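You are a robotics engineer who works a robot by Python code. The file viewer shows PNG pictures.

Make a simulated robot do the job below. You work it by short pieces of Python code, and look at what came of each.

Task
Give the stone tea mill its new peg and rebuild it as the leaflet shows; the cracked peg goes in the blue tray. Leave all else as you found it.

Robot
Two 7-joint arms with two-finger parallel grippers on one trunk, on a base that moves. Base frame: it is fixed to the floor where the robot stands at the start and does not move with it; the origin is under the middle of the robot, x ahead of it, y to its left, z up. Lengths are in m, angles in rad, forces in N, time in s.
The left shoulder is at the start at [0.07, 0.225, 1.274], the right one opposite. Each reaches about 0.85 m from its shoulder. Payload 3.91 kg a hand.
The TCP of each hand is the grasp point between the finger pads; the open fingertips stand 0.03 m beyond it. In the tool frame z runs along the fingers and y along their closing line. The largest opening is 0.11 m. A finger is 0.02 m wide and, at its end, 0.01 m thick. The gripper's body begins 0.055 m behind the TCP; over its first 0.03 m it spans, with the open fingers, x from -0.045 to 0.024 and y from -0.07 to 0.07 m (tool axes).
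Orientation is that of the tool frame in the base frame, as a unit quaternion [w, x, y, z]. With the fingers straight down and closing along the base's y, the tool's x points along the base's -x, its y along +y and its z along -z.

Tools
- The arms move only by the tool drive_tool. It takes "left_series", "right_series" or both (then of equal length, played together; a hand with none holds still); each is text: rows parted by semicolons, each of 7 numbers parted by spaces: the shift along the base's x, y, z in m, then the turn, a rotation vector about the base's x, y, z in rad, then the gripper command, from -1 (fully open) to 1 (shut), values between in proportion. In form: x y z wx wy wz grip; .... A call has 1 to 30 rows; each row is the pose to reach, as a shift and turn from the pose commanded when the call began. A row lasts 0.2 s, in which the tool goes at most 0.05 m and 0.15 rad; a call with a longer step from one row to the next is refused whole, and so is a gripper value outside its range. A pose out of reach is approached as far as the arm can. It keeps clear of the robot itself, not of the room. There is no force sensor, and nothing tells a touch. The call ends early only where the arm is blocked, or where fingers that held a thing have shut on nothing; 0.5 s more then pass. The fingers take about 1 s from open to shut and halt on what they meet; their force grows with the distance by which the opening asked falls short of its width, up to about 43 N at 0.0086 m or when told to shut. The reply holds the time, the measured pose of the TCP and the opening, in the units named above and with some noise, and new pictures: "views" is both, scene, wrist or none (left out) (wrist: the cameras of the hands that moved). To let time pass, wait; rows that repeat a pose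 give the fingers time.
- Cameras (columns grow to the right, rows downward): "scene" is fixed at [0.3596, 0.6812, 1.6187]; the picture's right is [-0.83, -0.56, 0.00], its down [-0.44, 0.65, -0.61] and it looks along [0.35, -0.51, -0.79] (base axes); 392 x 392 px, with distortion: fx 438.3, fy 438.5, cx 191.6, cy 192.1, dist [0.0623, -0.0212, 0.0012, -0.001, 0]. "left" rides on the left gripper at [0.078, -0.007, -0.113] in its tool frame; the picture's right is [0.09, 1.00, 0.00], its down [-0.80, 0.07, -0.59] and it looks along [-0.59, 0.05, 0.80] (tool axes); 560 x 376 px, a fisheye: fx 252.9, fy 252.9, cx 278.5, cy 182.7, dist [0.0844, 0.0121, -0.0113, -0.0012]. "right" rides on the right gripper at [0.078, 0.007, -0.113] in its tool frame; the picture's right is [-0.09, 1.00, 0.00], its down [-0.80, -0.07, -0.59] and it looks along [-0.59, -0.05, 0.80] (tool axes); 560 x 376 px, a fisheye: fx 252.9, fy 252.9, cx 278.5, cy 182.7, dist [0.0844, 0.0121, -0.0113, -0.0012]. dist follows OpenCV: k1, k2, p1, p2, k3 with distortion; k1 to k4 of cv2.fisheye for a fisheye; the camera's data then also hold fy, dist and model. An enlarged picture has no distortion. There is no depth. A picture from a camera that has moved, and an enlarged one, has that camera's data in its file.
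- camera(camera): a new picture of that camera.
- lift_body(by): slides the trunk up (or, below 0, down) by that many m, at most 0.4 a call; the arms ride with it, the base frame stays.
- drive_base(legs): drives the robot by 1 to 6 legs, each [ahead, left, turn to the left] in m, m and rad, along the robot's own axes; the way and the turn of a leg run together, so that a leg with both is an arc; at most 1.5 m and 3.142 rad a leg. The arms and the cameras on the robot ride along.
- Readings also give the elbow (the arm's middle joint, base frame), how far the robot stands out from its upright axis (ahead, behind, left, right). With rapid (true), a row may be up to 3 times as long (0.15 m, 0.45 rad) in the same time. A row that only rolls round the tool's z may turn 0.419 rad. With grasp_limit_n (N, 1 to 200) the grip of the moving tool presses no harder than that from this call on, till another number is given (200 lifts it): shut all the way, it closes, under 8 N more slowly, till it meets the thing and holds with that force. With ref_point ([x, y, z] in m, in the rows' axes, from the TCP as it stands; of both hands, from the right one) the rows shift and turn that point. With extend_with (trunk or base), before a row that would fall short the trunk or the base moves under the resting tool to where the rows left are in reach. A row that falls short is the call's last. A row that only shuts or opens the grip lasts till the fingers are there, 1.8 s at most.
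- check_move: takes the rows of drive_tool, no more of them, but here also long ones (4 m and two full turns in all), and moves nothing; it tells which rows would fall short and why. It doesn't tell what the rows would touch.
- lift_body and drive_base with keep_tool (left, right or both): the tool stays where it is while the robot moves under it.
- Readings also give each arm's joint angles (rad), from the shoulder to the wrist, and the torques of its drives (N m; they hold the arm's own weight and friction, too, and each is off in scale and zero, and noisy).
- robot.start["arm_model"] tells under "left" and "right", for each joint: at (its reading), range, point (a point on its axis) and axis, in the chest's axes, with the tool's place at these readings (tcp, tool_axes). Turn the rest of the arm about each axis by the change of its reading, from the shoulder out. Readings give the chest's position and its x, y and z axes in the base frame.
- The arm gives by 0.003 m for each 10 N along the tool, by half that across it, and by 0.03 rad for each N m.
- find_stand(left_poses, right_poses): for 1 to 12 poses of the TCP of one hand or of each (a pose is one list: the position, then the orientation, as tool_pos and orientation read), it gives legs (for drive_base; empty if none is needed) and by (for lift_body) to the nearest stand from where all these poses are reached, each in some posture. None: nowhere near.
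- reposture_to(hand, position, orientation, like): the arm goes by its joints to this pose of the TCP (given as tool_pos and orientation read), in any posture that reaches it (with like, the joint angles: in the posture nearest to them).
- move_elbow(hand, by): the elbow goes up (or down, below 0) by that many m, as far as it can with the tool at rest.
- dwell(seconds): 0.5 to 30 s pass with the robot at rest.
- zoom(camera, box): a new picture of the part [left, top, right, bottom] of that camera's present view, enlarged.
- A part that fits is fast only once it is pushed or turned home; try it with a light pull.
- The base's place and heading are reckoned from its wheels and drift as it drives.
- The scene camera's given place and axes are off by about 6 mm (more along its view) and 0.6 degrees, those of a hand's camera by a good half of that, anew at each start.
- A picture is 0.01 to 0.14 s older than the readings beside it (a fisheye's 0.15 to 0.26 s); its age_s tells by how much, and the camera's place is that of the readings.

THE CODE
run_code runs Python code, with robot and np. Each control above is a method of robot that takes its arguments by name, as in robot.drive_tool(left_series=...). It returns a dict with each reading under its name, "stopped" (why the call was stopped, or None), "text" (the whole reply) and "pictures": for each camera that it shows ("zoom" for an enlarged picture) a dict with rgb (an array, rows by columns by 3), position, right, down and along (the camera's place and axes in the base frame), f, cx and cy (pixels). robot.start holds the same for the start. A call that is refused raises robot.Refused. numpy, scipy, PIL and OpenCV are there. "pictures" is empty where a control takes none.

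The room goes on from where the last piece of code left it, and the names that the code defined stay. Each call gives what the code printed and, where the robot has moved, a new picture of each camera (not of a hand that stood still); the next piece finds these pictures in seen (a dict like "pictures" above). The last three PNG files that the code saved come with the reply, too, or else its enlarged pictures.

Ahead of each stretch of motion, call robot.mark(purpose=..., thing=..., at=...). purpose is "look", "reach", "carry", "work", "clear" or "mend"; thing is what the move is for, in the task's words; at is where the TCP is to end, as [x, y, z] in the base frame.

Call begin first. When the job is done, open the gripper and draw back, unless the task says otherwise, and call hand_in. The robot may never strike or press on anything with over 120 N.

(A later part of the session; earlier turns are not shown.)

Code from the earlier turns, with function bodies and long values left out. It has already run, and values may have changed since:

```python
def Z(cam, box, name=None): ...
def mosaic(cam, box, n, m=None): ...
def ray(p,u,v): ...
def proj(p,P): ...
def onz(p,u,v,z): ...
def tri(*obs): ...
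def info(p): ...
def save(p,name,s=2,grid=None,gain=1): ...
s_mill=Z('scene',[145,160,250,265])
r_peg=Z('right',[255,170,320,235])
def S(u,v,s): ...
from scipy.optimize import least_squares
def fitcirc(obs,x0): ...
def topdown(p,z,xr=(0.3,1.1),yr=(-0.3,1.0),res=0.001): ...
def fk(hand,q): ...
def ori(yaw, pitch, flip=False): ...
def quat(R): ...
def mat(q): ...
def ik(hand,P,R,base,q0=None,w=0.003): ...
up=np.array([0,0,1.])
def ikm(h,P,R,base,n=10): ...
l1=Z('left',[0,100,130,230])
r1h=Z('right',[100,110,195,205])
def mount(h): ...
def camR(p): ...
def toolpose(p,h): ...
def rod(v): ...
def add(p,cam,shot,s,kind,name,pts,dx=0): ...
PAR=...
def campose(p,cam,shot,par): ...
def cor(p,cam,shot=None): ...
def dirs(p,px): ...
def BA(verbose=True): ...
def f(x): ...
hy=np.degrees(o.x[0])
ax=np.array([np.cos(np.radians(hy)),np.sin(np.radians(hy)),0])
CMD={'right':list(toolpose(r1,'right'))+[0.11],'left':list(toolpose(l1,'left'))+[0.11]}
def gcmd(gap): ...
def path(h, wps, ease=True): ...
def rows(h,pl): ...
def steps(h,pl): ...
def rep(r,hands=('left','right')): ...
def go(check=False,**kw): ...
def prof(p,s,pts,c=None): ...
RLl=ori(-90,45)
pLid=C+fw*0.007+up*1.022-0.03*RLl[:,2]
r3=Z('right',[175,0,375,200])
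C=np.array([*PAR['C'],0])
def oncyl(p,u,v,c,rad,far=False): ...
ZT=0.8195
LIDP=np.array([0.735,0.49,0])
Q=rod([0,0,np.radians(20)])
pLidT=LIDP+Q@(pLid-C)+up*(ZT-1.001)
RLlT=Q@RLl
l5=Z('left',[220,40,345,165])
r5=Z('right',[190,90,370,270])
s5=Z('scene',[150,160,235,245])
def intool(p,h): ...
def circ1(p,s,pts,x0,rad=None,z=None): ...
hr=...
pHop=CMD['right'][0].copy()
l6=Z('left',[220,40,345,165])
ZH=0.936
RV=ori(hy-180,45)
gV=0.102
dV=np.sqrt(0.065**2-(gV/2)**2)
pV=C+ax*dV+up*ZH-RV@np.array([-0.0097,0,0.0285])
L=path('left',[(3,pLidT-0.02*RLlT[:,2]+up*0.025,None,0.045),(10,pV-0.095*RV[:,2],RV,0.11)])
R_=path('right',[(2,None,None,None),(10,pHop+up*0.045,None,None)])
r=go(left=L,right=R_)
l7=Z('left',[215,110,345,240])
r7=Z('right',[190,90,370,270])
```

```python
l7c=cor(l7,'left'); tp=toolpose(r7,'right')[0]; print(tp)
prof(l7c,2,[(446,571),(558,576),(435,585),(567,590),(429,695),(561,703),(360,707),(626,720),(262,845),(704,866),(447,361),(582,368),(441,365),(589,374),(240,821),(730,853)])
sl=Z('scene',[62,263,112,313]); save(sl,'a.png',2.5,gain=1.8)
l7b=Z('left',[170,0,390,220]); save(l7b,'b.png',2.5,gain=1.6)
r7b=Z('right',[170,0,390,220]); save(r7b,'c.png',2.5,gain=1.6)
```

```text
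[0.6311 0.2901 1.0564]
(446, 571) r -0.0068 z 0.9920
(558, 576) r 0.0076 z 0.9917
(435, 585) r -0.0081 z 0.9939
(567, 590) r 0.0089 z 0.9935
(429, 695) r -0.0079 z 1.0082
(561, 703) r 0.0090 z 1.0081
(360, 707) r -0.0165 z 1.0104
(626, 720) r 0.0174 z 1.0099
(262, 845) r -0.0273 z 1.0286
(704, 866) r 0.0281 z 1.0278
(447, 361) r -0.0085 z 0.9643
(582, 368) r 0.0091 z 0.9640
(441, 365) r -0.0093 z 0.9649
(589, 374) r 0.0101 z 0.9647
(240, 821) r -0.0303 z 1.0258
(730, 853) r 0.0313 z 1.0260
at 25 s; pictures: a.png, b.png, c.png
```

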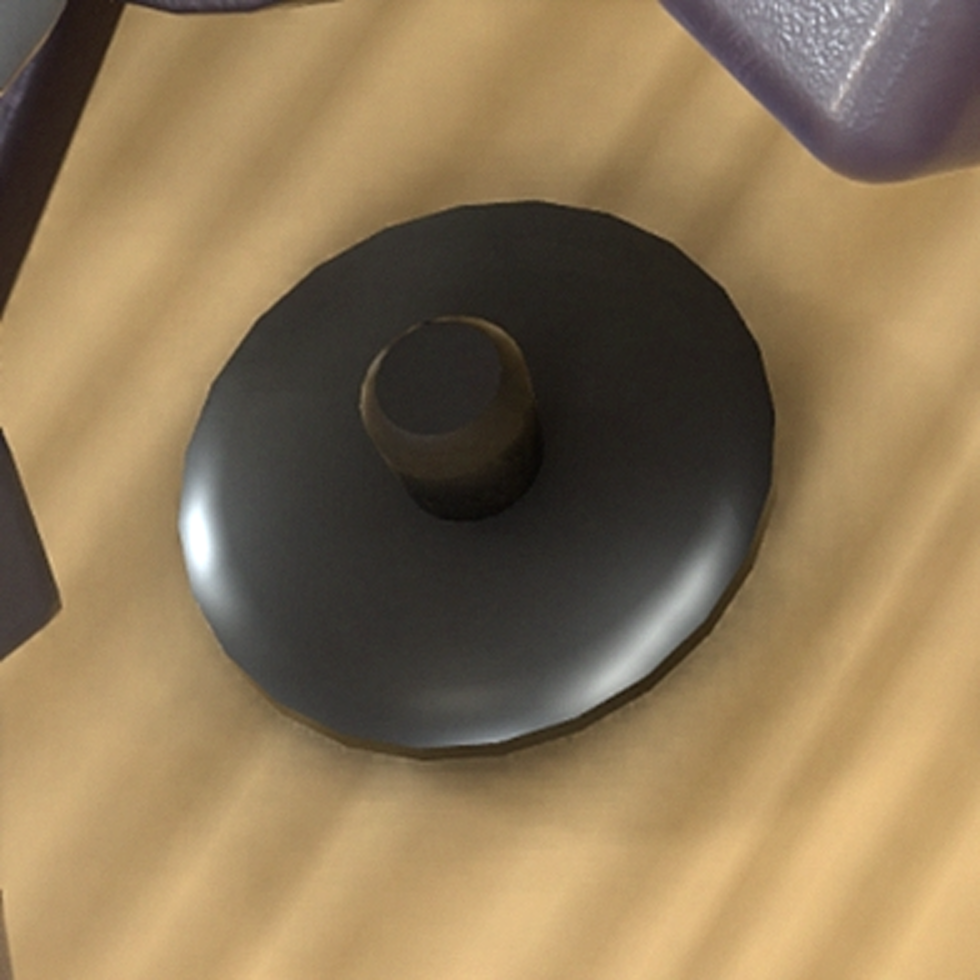

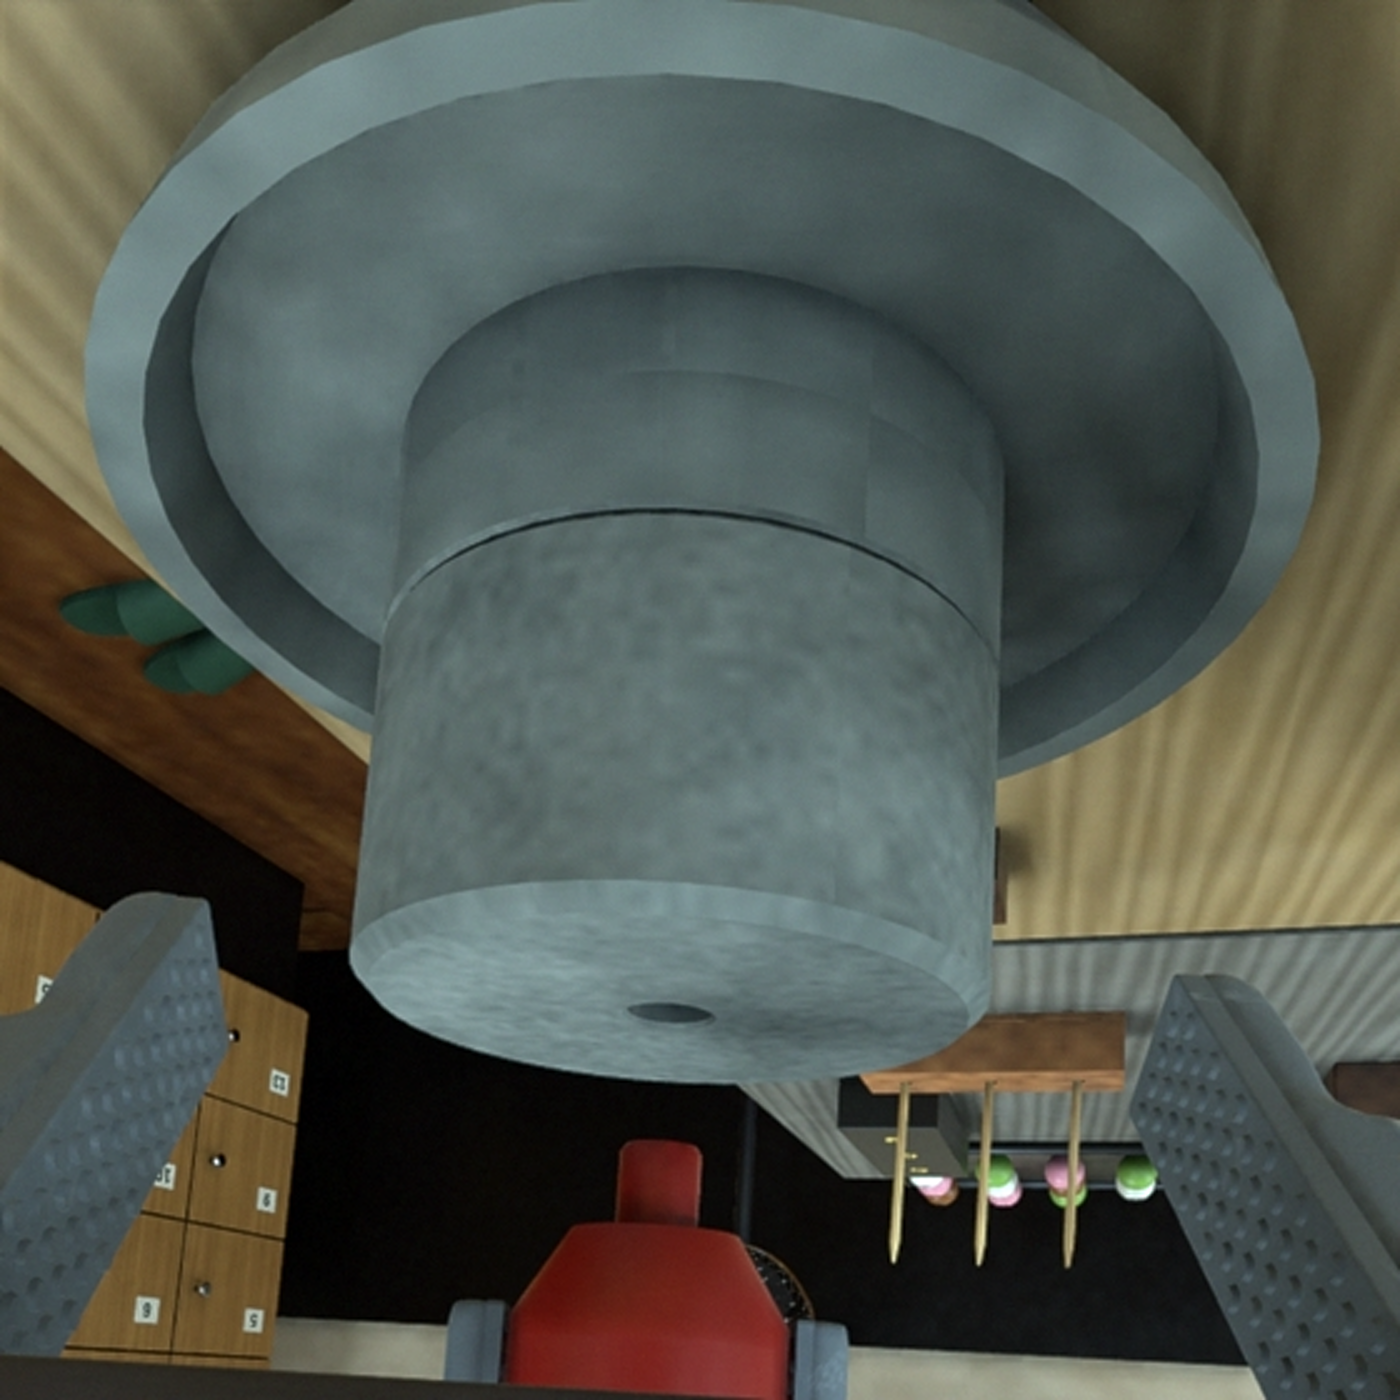

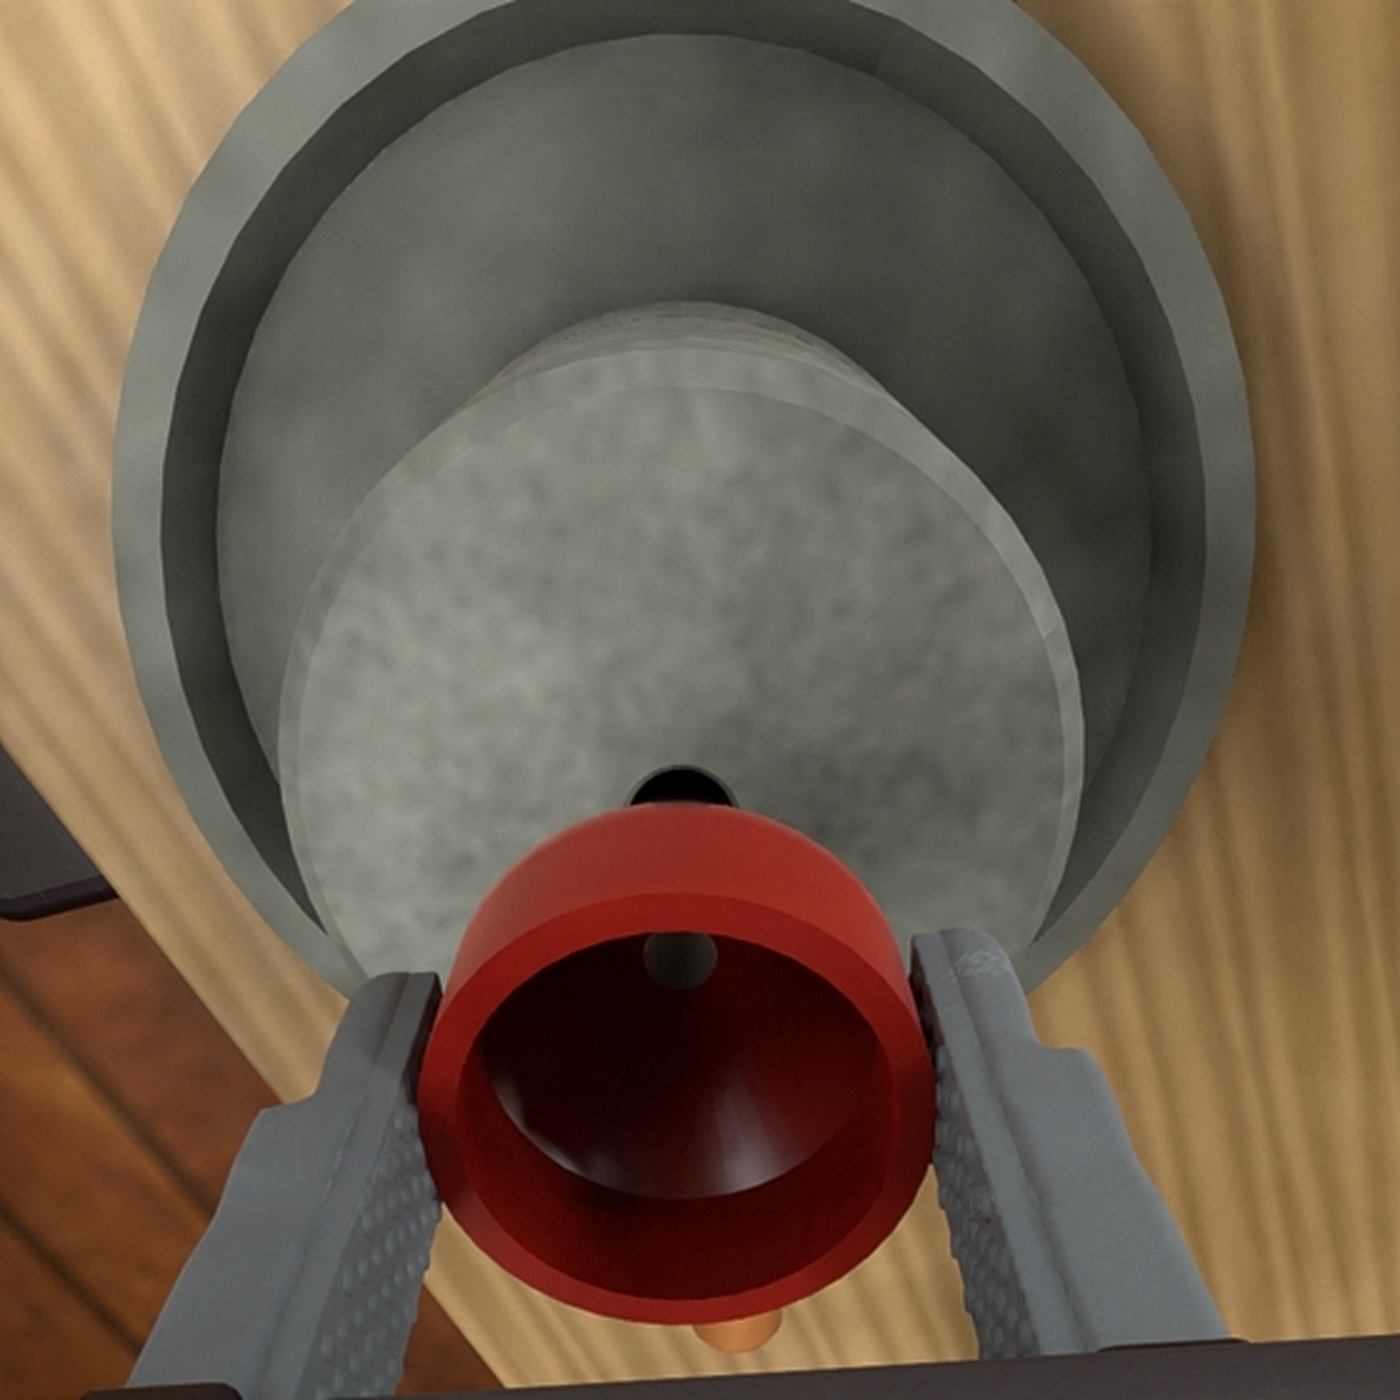

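```python
add(l7b,'left','l7',2.5,'circ','rim',[(360,730),(240,657),(130,535),(84,370),(125,228),(260,95),(420,25),(900,20),(1100,105),(1250,238),(1320,435),(1280,585),(1160,702),(1020,770)])
add(l7b,'left','l7',2.5,'circ','seam',[(420,578),(500,535),(650,510),(800,527),(900,568),(960,610)])
add(l7b,'left','l7',2.5,'circ','bot',[(440,358),(540,292),(690,266),(840,300),(940,365)])
add(l7b,'left','l7',2.5,'circ','top',[(350,955),(400,908),(500,886),(620,879),(760,891),(880,922),(960,962),(989,1000)])
add(r7b,'right','r7',2.5,'circ','rim',[(335,988),(230,870),(150,720),(111,520),(150,275),(240,105),(335,12),(1040,17),(1135,122),(1215,285),(1255,500),(1222,700),(1140,870),(1045,980)])
add(r7b,'right','r7',2.5,'circ','top',[(279,740),(296,630),(365,500),(470,403),(680,349),(850,385),(970,480),(1050,600),(1084,750),(1065,880),(300,880)])
BA(False); print(PAR['C'],PAR['c_top'],PAR['c_seam'],PAR['p_A_'],PAR['p_B_'],PAR['p_top'],PAR['fing'])
C=np.array([*PAR['C'],0])
print('lid knob',tri((cor(sl,'scene'),*S(437,378,2.5)),(cor(l6,'left'),*S(598,1114,2))))
HOPP=np.array([0.595,0.075,0]); pHopT=HOPP+up*0.8845
R_=path('right',[(6,[0.603,0.12,1.045],None,None),(11,pHopT+up*0.03,None,None),(16,pHopT,None,None)])
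print(steps('right',R_))
robot.mark(purpose='carry',thing='hopper of the tea mill',at=pHopT.tolist())
r=go(right=R_)
s8=Z('scene',[235,135,305,205]); save(s8,'a.png',2.5,gain=1.6)
r8=Z('right',[190,90,370,270]); save(r8,'b.png',2,gain=1.3)
```

```text
s circ top [-2.3 -0.7  2.1  0.8  0.   0.5  0.4 -1.2  0.1  0.2  0.7  3.3 -1.5]
s circ rim [ 0.3 -2.7 -1.   3.2 -0.2]
l0 circ rim [-0.8  1.   1.  -3.4 -3.2  1. ]
r1 circ rim [-0.6 -0.5 -0.6  1.  -0.1  0.3  0.3 -1.7 -2.6  0.3 -0.8  0.4  1.1]
l2 circ top [-0.   0.5  0.5  0.9  0.9 -0.  -0.5 -0.2  0.3  1.8  2.5  0.9]
r7 circ top [-0.5 -0.5 -0.6  0.8 -0.3  0.1 -2.5 -2.  -0.1  1.8  1. ]
x [-1.   0.4 -0.6]
rms 0.828919095383353
[0.6323 0.2915] [0.961  0.0648] [0.8962 0.0652] [0.6838 0.0016 0.8185] [0.6741 0.0503 0.8193] [0.7035 0.0304 0.8833] [0.0097 0.0554 0.0292]
lid knob (array([0.7394, 0.4894, 0.8493]), [0.00034756245980339706, 0.00034756245980314813])
(np.float64(0.039581266440211746), 0.0)
t 29.0 stopped None chest [0.1273, 0.3229, 1.2735] base [0.1221, 0.3238, 0.007]
right [0.5936 0.0742 0.8836] dev mm [-1.4 -0.8 -0.9] rot [-0.001  0.002  0.002] gap 0.0558 
   q [1.735, 0.782, -2.225, 1.714, -1.023, 0.038, -2.066] tau [13.44, -0.65, 6.83, -0.19, -0.1, 0.07, -0.08] elbow [0.4173, -0.0997, 1.3]
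at 29 s; pictures: scene, right, a.png, b.png
```

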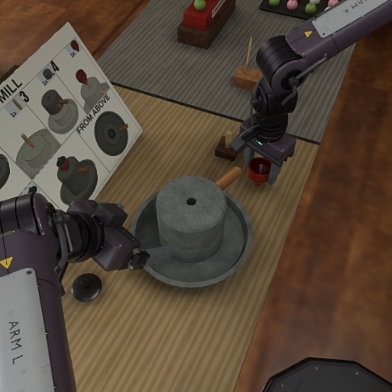

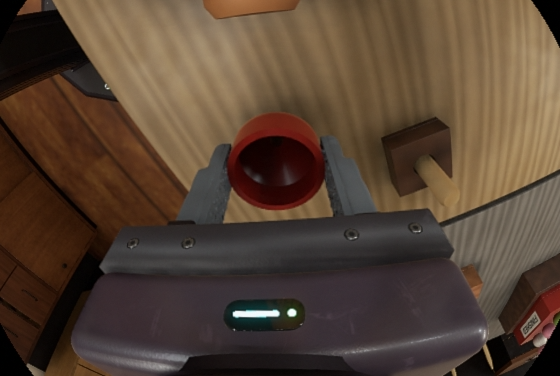

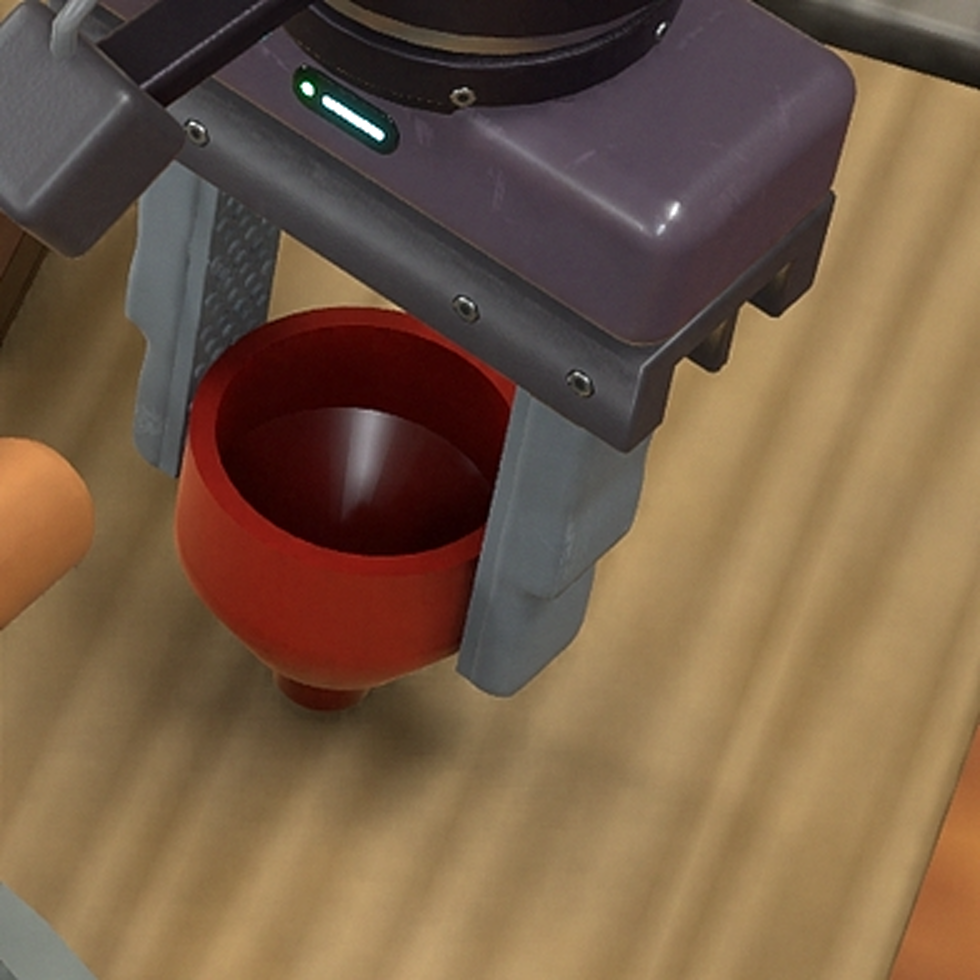

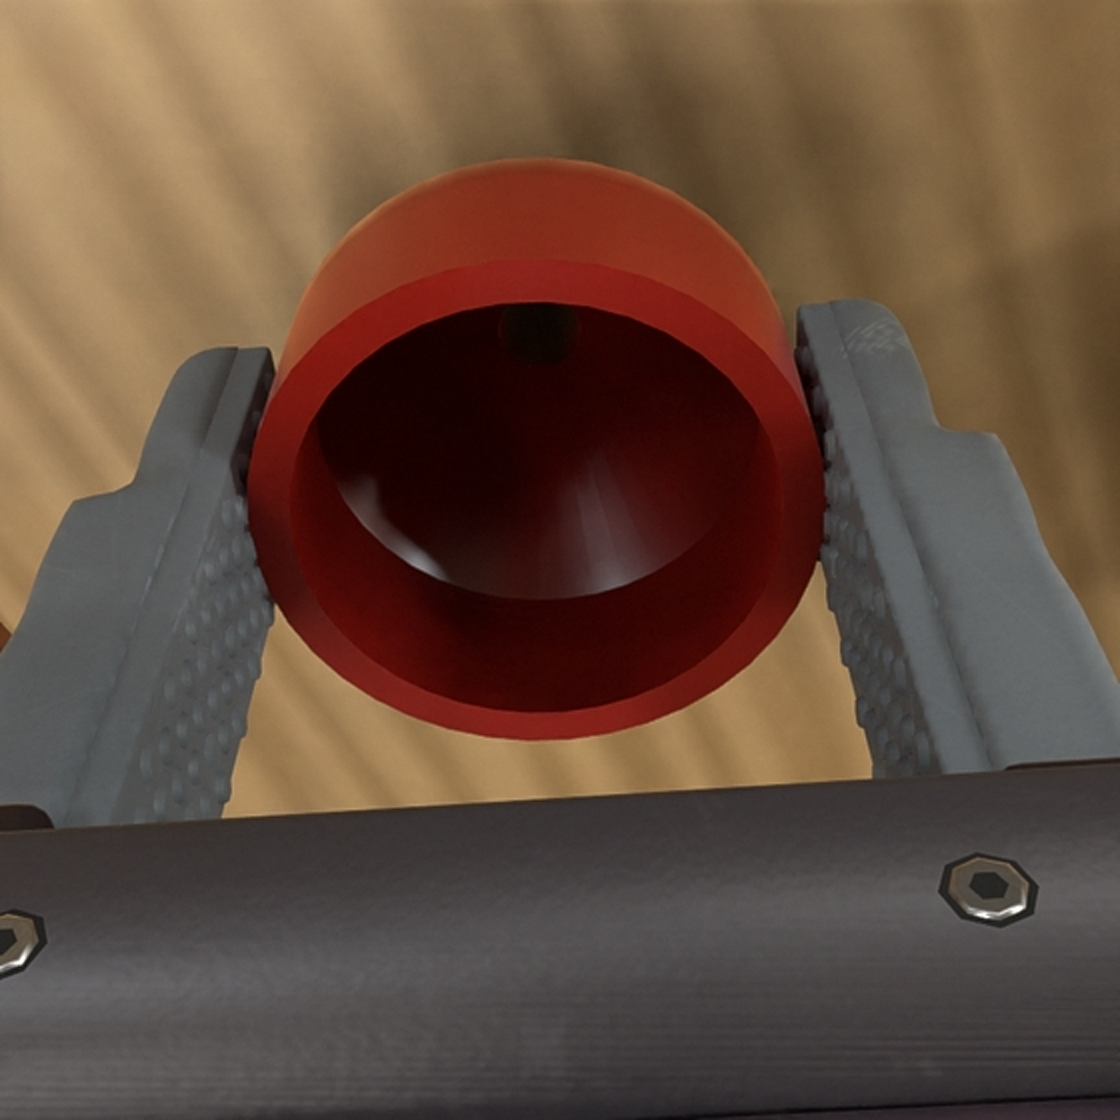

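```python
r8p=Z('right',[372,110,472,210]); save(r8p,'a.png',2,gain=1.7)
```

```text
at 29 s; pictures: a.png
```

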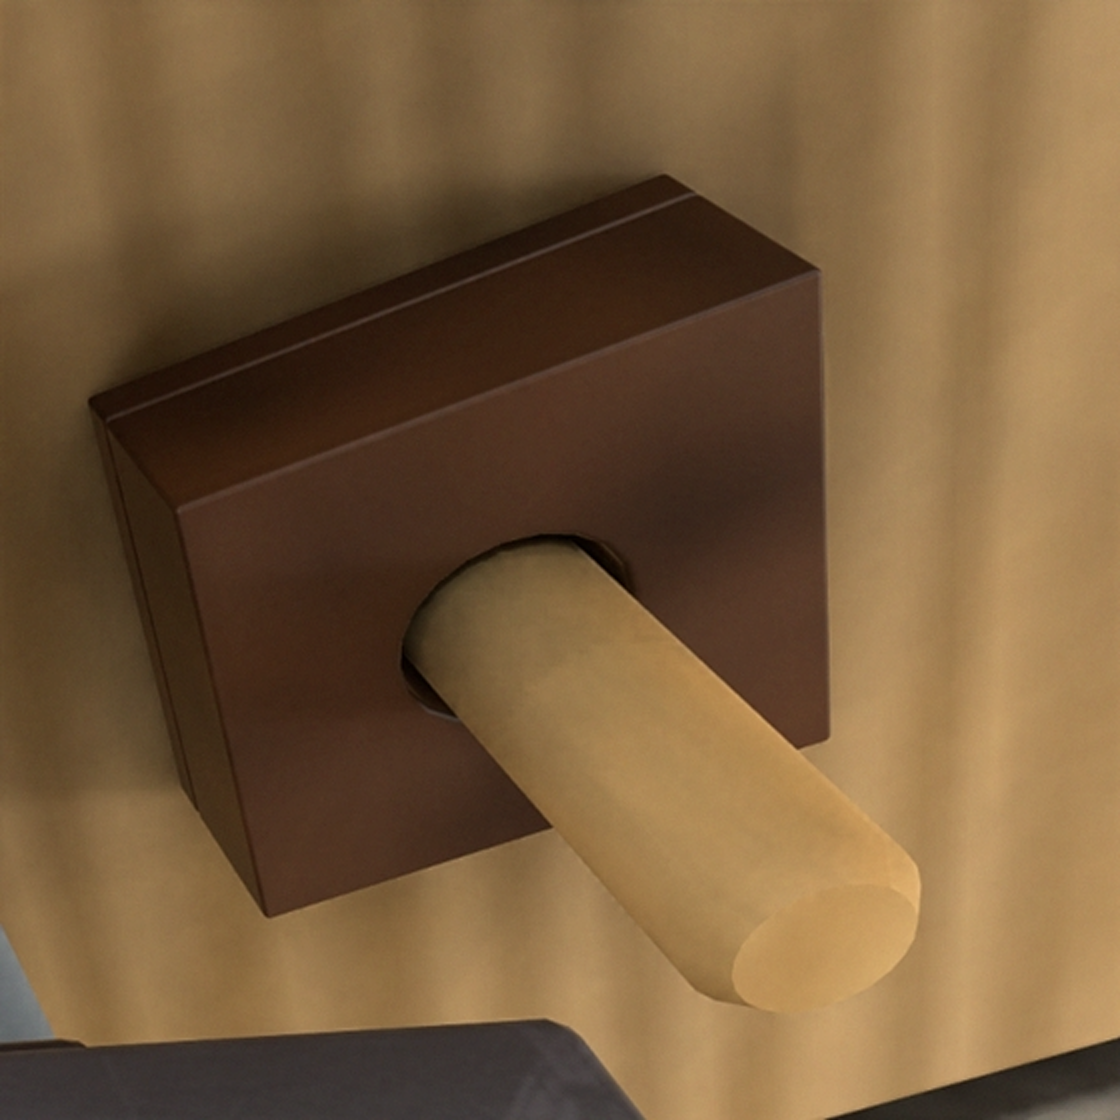

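```python
for k,a in {'A':(268,918),'B':(178,511),'C':(821,270),'D':(830,739),'A_':(183,787),'B_':(88,401),'C_':(665,173),'top':(825,948)}.items(): add(r8p,'right','r8',2,'pt',k,a)
BA()
print(toolpose(r8p,'right')[0])
pt=PAR['p_top']; prof(cor(r8p,'right','r8'),2,[(470,732),(640,608),(690,985),(910,858)],c=pt)
print('seam in holder',tri((cor(r8p,'right','r8'),*S(106,419,2)),(cor(r_peg,'right','r0'),*S(707,280,2))))
```

```text
scene [-0.0024  0.0018  0.0115 -0.0107 -0.0028 -0.0003] +- [0.001  0.0011 0.0014 0.0012 0.0012 0.0018]
right [ 0.0012 -0.0015 -0.0013  0.0064  0.0004 -0.0004] +- [0.0002 0.0005 0.0006 0.0011 0.0012 0.001 ]
left [ 0.0002 -0.0013  0.0058  0.0036 -0.0042  0.0024] +- [0.0003 0.0005 0.0006 0.0012 0.0013 0.0009]
odo [0.0028 0.0029 0.0012] +- [0.001  0.0017 0.0025]
C [0.6322 0.2911] +- [0.0003 0.0003]
fing [0.0097 0.0554 0.0297] +- [0.0001 0.0002 0.0008]
c_top [0.9608 0.0649] +- [0.0006 0.0001]
c_seam [0.896  0.0653] +- [0.0006 0.0002]
c_bot [0.8496 0.0648] +- [0.0007 0.0002]
c_rim [0.8651 0.1229] +- [0.0006 0.0002]
c_lid [1.0078 0.0293] +- [0.0007 0.0002]
p_knob [0.6323 0.2909 1.0285] +- [0.0003 0.0004 0.0006]
p_C_ [0.7225 0.059  0.8192] +- [0.0008 0.0009 0.0014]
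p_A [0.6831 0.0013 0.841 ] +- [0.0006 0.0008 0.001 ]
p_B [0.6738 0.0498 0.841 ] +- [0.0005 0.0007 0.001 ]
p_C [0.7225 0.059  0.8406] +- [0.0007 0.0007 0.0011]
p_D [0.7319 0.0104 0.8408] +- [0.0007 0.0009 0.0011]
p_A_ [0.6832 0.0012 0.8192] +- [0.0006 0.0009 0.0011]
p_B_ [0.6736 0.0498 0.8198] +- [0.0005 0.0007 0.001 ]
p_top [0.7031 0.03   0.8837] +- [0.0006 0.0008 0.0009]
n_r0 [-0.     -0.0001  0.0003  0.0008  0.0007 -0.0001] +- [0.0005 0.0005 0.0004 0.001  0.001  0.0011]
n_r1 [ 0.0002 -0.      0.0009 -0.0001 -0.0004  0.0001] +- [0.0004 0.0003 0.0003 0.0009 0.001  0.001 ]
n_l1 [-0.0001  0.0001 -0.0002 -0.0006  0.0006 -0.0002] +- [0.0004 0.0004 0.0004 0.001  0.001  0.001 ]
n_l0 [ 0.0001  0.0001  0.0004 -0.0003 -0.0009  0.0003] +- [0.0005 0.0005 0.0005 0.0011 0.001  0.0011]
n_l2 [ 0.0003 -0.0003 -0.0005  0.0014 -0.0001  0.0003] +- [0.0004 0.0004 0.0004 0.0009 0.001  0.001 ]
n_r3 [-0.0003 -0.0009 -0.0004 -0.0002  0.0009 -0.0002] +- [0.0004 0.0004 0.0004 0.001  0.001  0.0011]
n_l3 [-0.0014  0.     -0.0003  0.0002  0.0003 -0.0012] +- [0.0003 0.0005 0.0004 0.0012 0.0012 0.0012]
n_l7 [-0.0003 -0.0004  0.0002 -0.0004  0.0003 -0.0003] +- [0.0003 0.0004 0.0003 0.001  0.001  0.0011]
n_r7 [ 0.0009  0.0003  0.0004 -0.0007 -0.0007  0.0004] +- [0.0003 0.0003 0.0003 0.001  0.0009 0.0012]
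n_r8 [ 0.0003  0.0008 -0.0006  0.0012 -0.0002  0.0005] +- [0.0004 0.0004 0.0004 0.0011 0.0011 0.0011]
s circ top [-2.2 -0.7  2.2  1.   0.1  0.6  0.4 -1.2  0.   0.2  0.8  3.4 -1.5]
s circ rim [ 0.4 -2.5 -0.7  3.5  0. ]
l0 circ rim [-0.8  1.1  1.  -3.3 -3.2  1. ]
r1 circ rim [-0.4 -0.3 -0.5  1.  -0.1  0.3  0.2 -1.8 -2.7  0.1 -1.   0.3  1. ]
l2 circ top [-0.1  0.5  0.5  0.8  0.9 -0.  -0.6 -0.3  0.2  1.8  2.6  0.9]
x [-0.8  0.5 -0.5]
rms 0.81947605275929
[0.5933 0.0739 0.8845]
(470, 732) r -0.0082 z 0.8480
(640, 608) r 0.0077 z 0.8473
(690, 985) r -0.0081 z 0.8810
(910, 858) r 0.0078 z 0.8813
seam in holder (array([0.6738, 0.0499, 0.824 ]), [8.263896504603156e-05, 8.263896504599214e-05])
at 29 s; pictures: none, as the robot has not moved
```

```python
C=np.array([*PAR['C'],0]); ZT=0.8198
robot.mark(purpose='clear',thing='hopper of the tea mill',at=pHopT.tolist())
r=go(right=path('right',[(1,None,None,0.082)]))
r9=Z('right',[190,90,370,270]); save(r9,'b.png',2,gain=1.3)
s9=Z('scene',[235,135,305,205]); save(s9,'a.png',2.5,gain=1.6)
```

```text
t 29.8 stopped None chest [0.1275, 0.3228, 1.2735] base [0.1221, 0.3238, 0.007]
right [0.5947 0.0759 0.8842] dev mm [-0.3  0.9 -0.3] rot [-0.003  0.     0.003] gap 0.0814 
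   q [1.733, 0.778, -2.225, 1.714, -1.023, 0.037, -2.063] tau [15.59, 0.51, 7.32, -0.17, -0.18, 0.02, -0.13] elbow [0.4174, -0.0984, 1.2973]
at 30 s; pictures: scene, right, b.png, a.png
```

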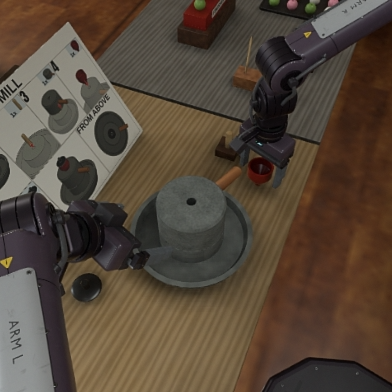

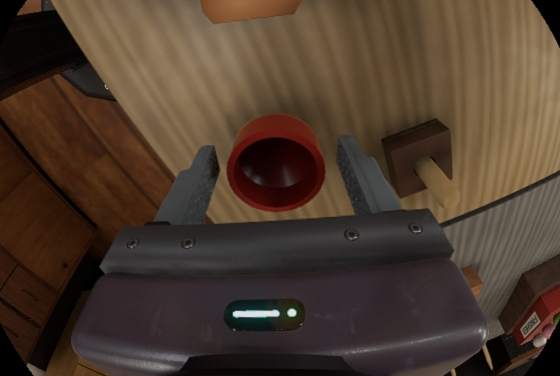

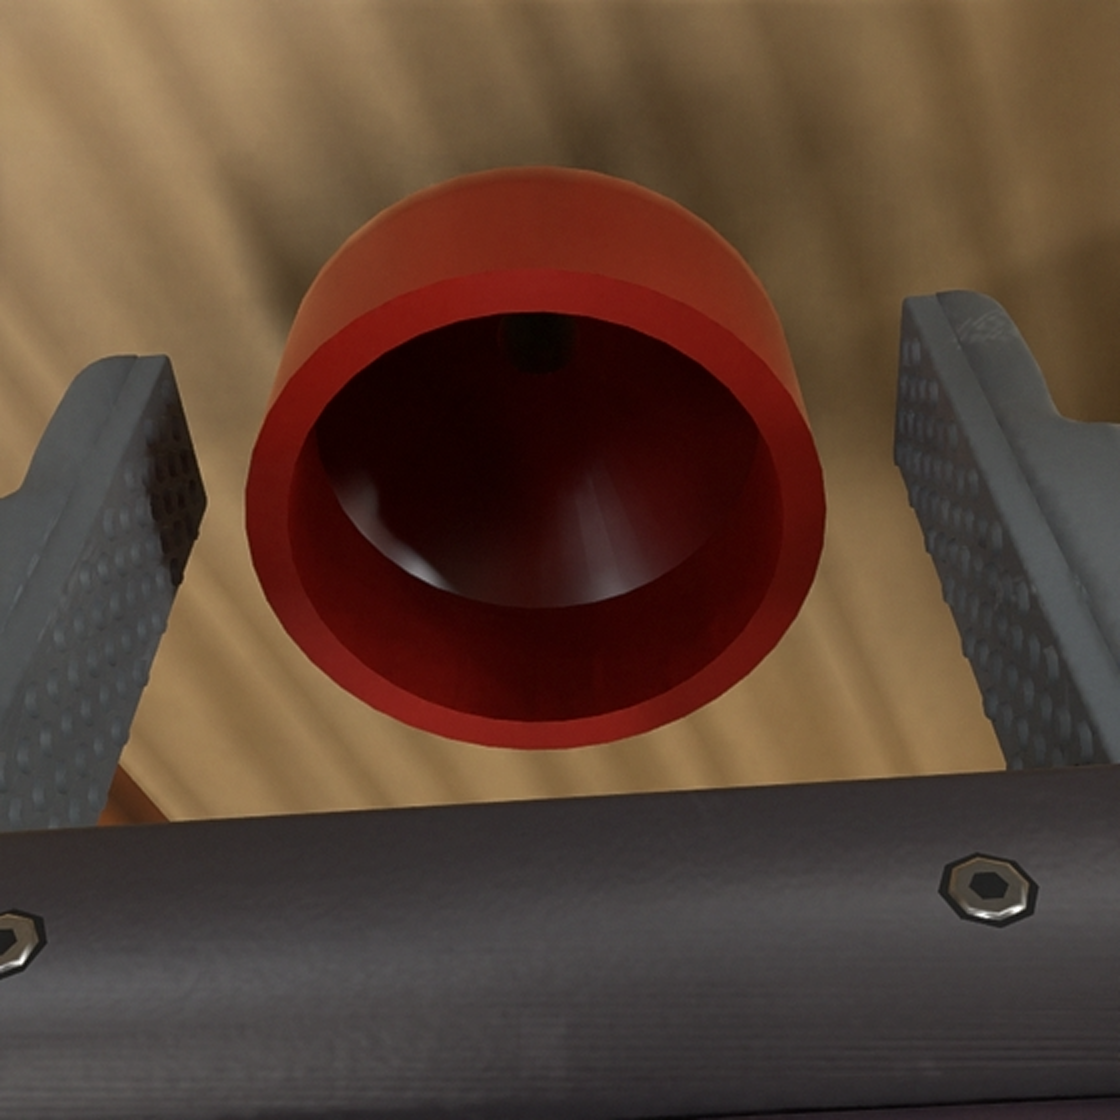

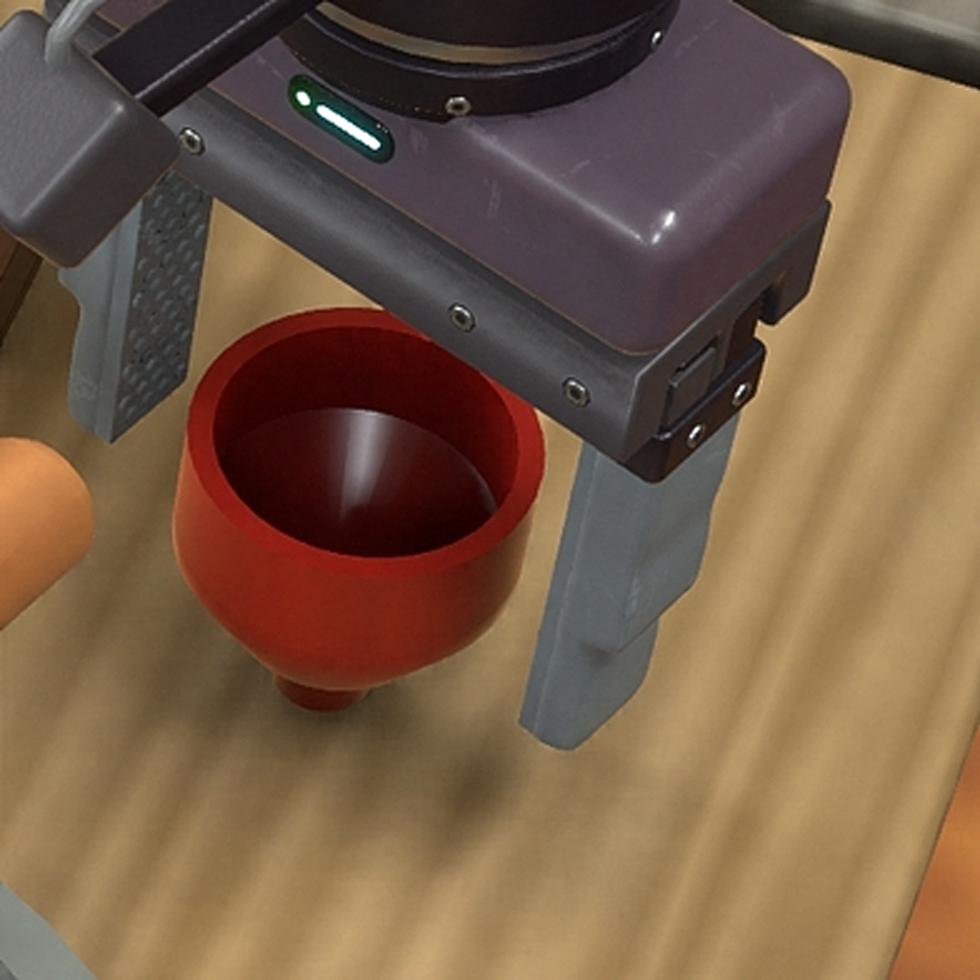

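```python
sil=[(cor(s_mill,'scene'),3,[(795,248),(900,157),(995,76),(880,336),(980,252),(1072,170)]),
     (cor(r1h,'right','r1'),2.5,[(690,408),(950,428),(1230,448),(700,602),(950,620),(1180,637)]),
     (cor(r3,'right','r3'),2.5,[(641,430),(663,620),(685,810),(769,420),(783,610),(796,800)]),
     (cor(l1,'left','l1'),2.5,[(120,728),(250,755),(100,807),(245,834)])]
def f(x):
    a=np.array([np.cos(x[0]),np.sin(x[0]),0]); p0=C+up*x[1]; out=[]
    for p,s,pts in sil:
        for u,v in pts:
            o,d=ray(p,*S(u,v,s)); n=np.cross(a,d); out.append(abs((o-p0)@n)/np.linalg.norm(n)-x[2])
    return out
o=least_squares(f,[np.radians(80),.94,.011],x_scale=[.01,.001,.001]); print(np.degrees(o.x[0]),o.x,o.fun.round(4))
hy=np.degrees(o.x[0]); ZH=o.x[1]
ax=np.array([np.cos(np.radians(hy)),np.sin(np.radians(hy)),0]); lat=np.array([ax[1],-ax[0],0])
RH=ori(hy,60,1); pH=C-ax*0.091+up*ZH-0.012*RH[:,2]
RV=ori(hy-180,45); gV=0.103; dV=np.sqrt(0.065**2-(gV/2)**2)
cornerV=np.array([-0.0097,0,0.0295])
pV=C+ax*dV+up*ZH-RV@cornerV
R_=path('right',[(4,pHopT+up*0.075,None,None),(10,pH-0.055*RH[:,2],RH,0.05),(15,pH,None,None)])
L=path('left',[(5,None,None,None),(15,pV,RV,None)])
print(steps('right',R_))
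robot.mark(purpose='reach',thing='upper stone of the tea mill',at=pH.tolist())
r=go(left=L,right=R_); free0=r
l10=Z('left',[160,20,400,260]); save(l10,'a.png',2,gain=1.3)
r10=Z('right',[180,0,380,200]); save(r10,'b.png',2,gain=1.3)
s10=Z('scene',[140,150,260,270]); save(s10,'c.png',3,gain=1.6)
```

```text
80.75538839645269 [1.4094 0.9344 0.0108] [-0.0002 -0.     -0.     -0.0001  0.0003  0.0001  0.0003  0.0002  0.0002 -0.0002 -0.0001 -0.      0.0002  0.0001 -0.0001  0.0001  0.0003  0.0004 -0.0002
 -0.001  -0.0003  0.0001]
(np.float64(0.025230906304918532), 0.12606005857387403)
t 33.7 stopped None chest [0.1274, 0.3225, 1.2737] base [0.1221, 0.3238, 0.007]
left [0.6431 0.3584 0.9483] dev mm [ 0.   0.8 -0.1] rot [-0.001  0.001 -0.007] gap 0.1096 
   q [1.306, 0.623, -1.569, 1.41, -0.92, 0.457, 0.663] tau [18.72, 0.1, 7.87, 2.19, 0.7, 0.68, 0.02] elbow [0.4363, 0.7079, 1.2077]
right [0.6158 0.1954 0.9436] dev mm [-0.9  0.  -1.2] rot [-0.003  0.001  0.   ] gap 0.0517 
   q [1.667, 0.888, -2.026, 1.796, -0.723, 0.223, -2.04] tau [14.24, 0.54, 8.94, 0.29, 0.98, 0.3, -0.2] elbow [0.3979, -0.1191, 1.2851]
at 34 s; pictures: scene, right, left, a.png, b.png, c.png
```

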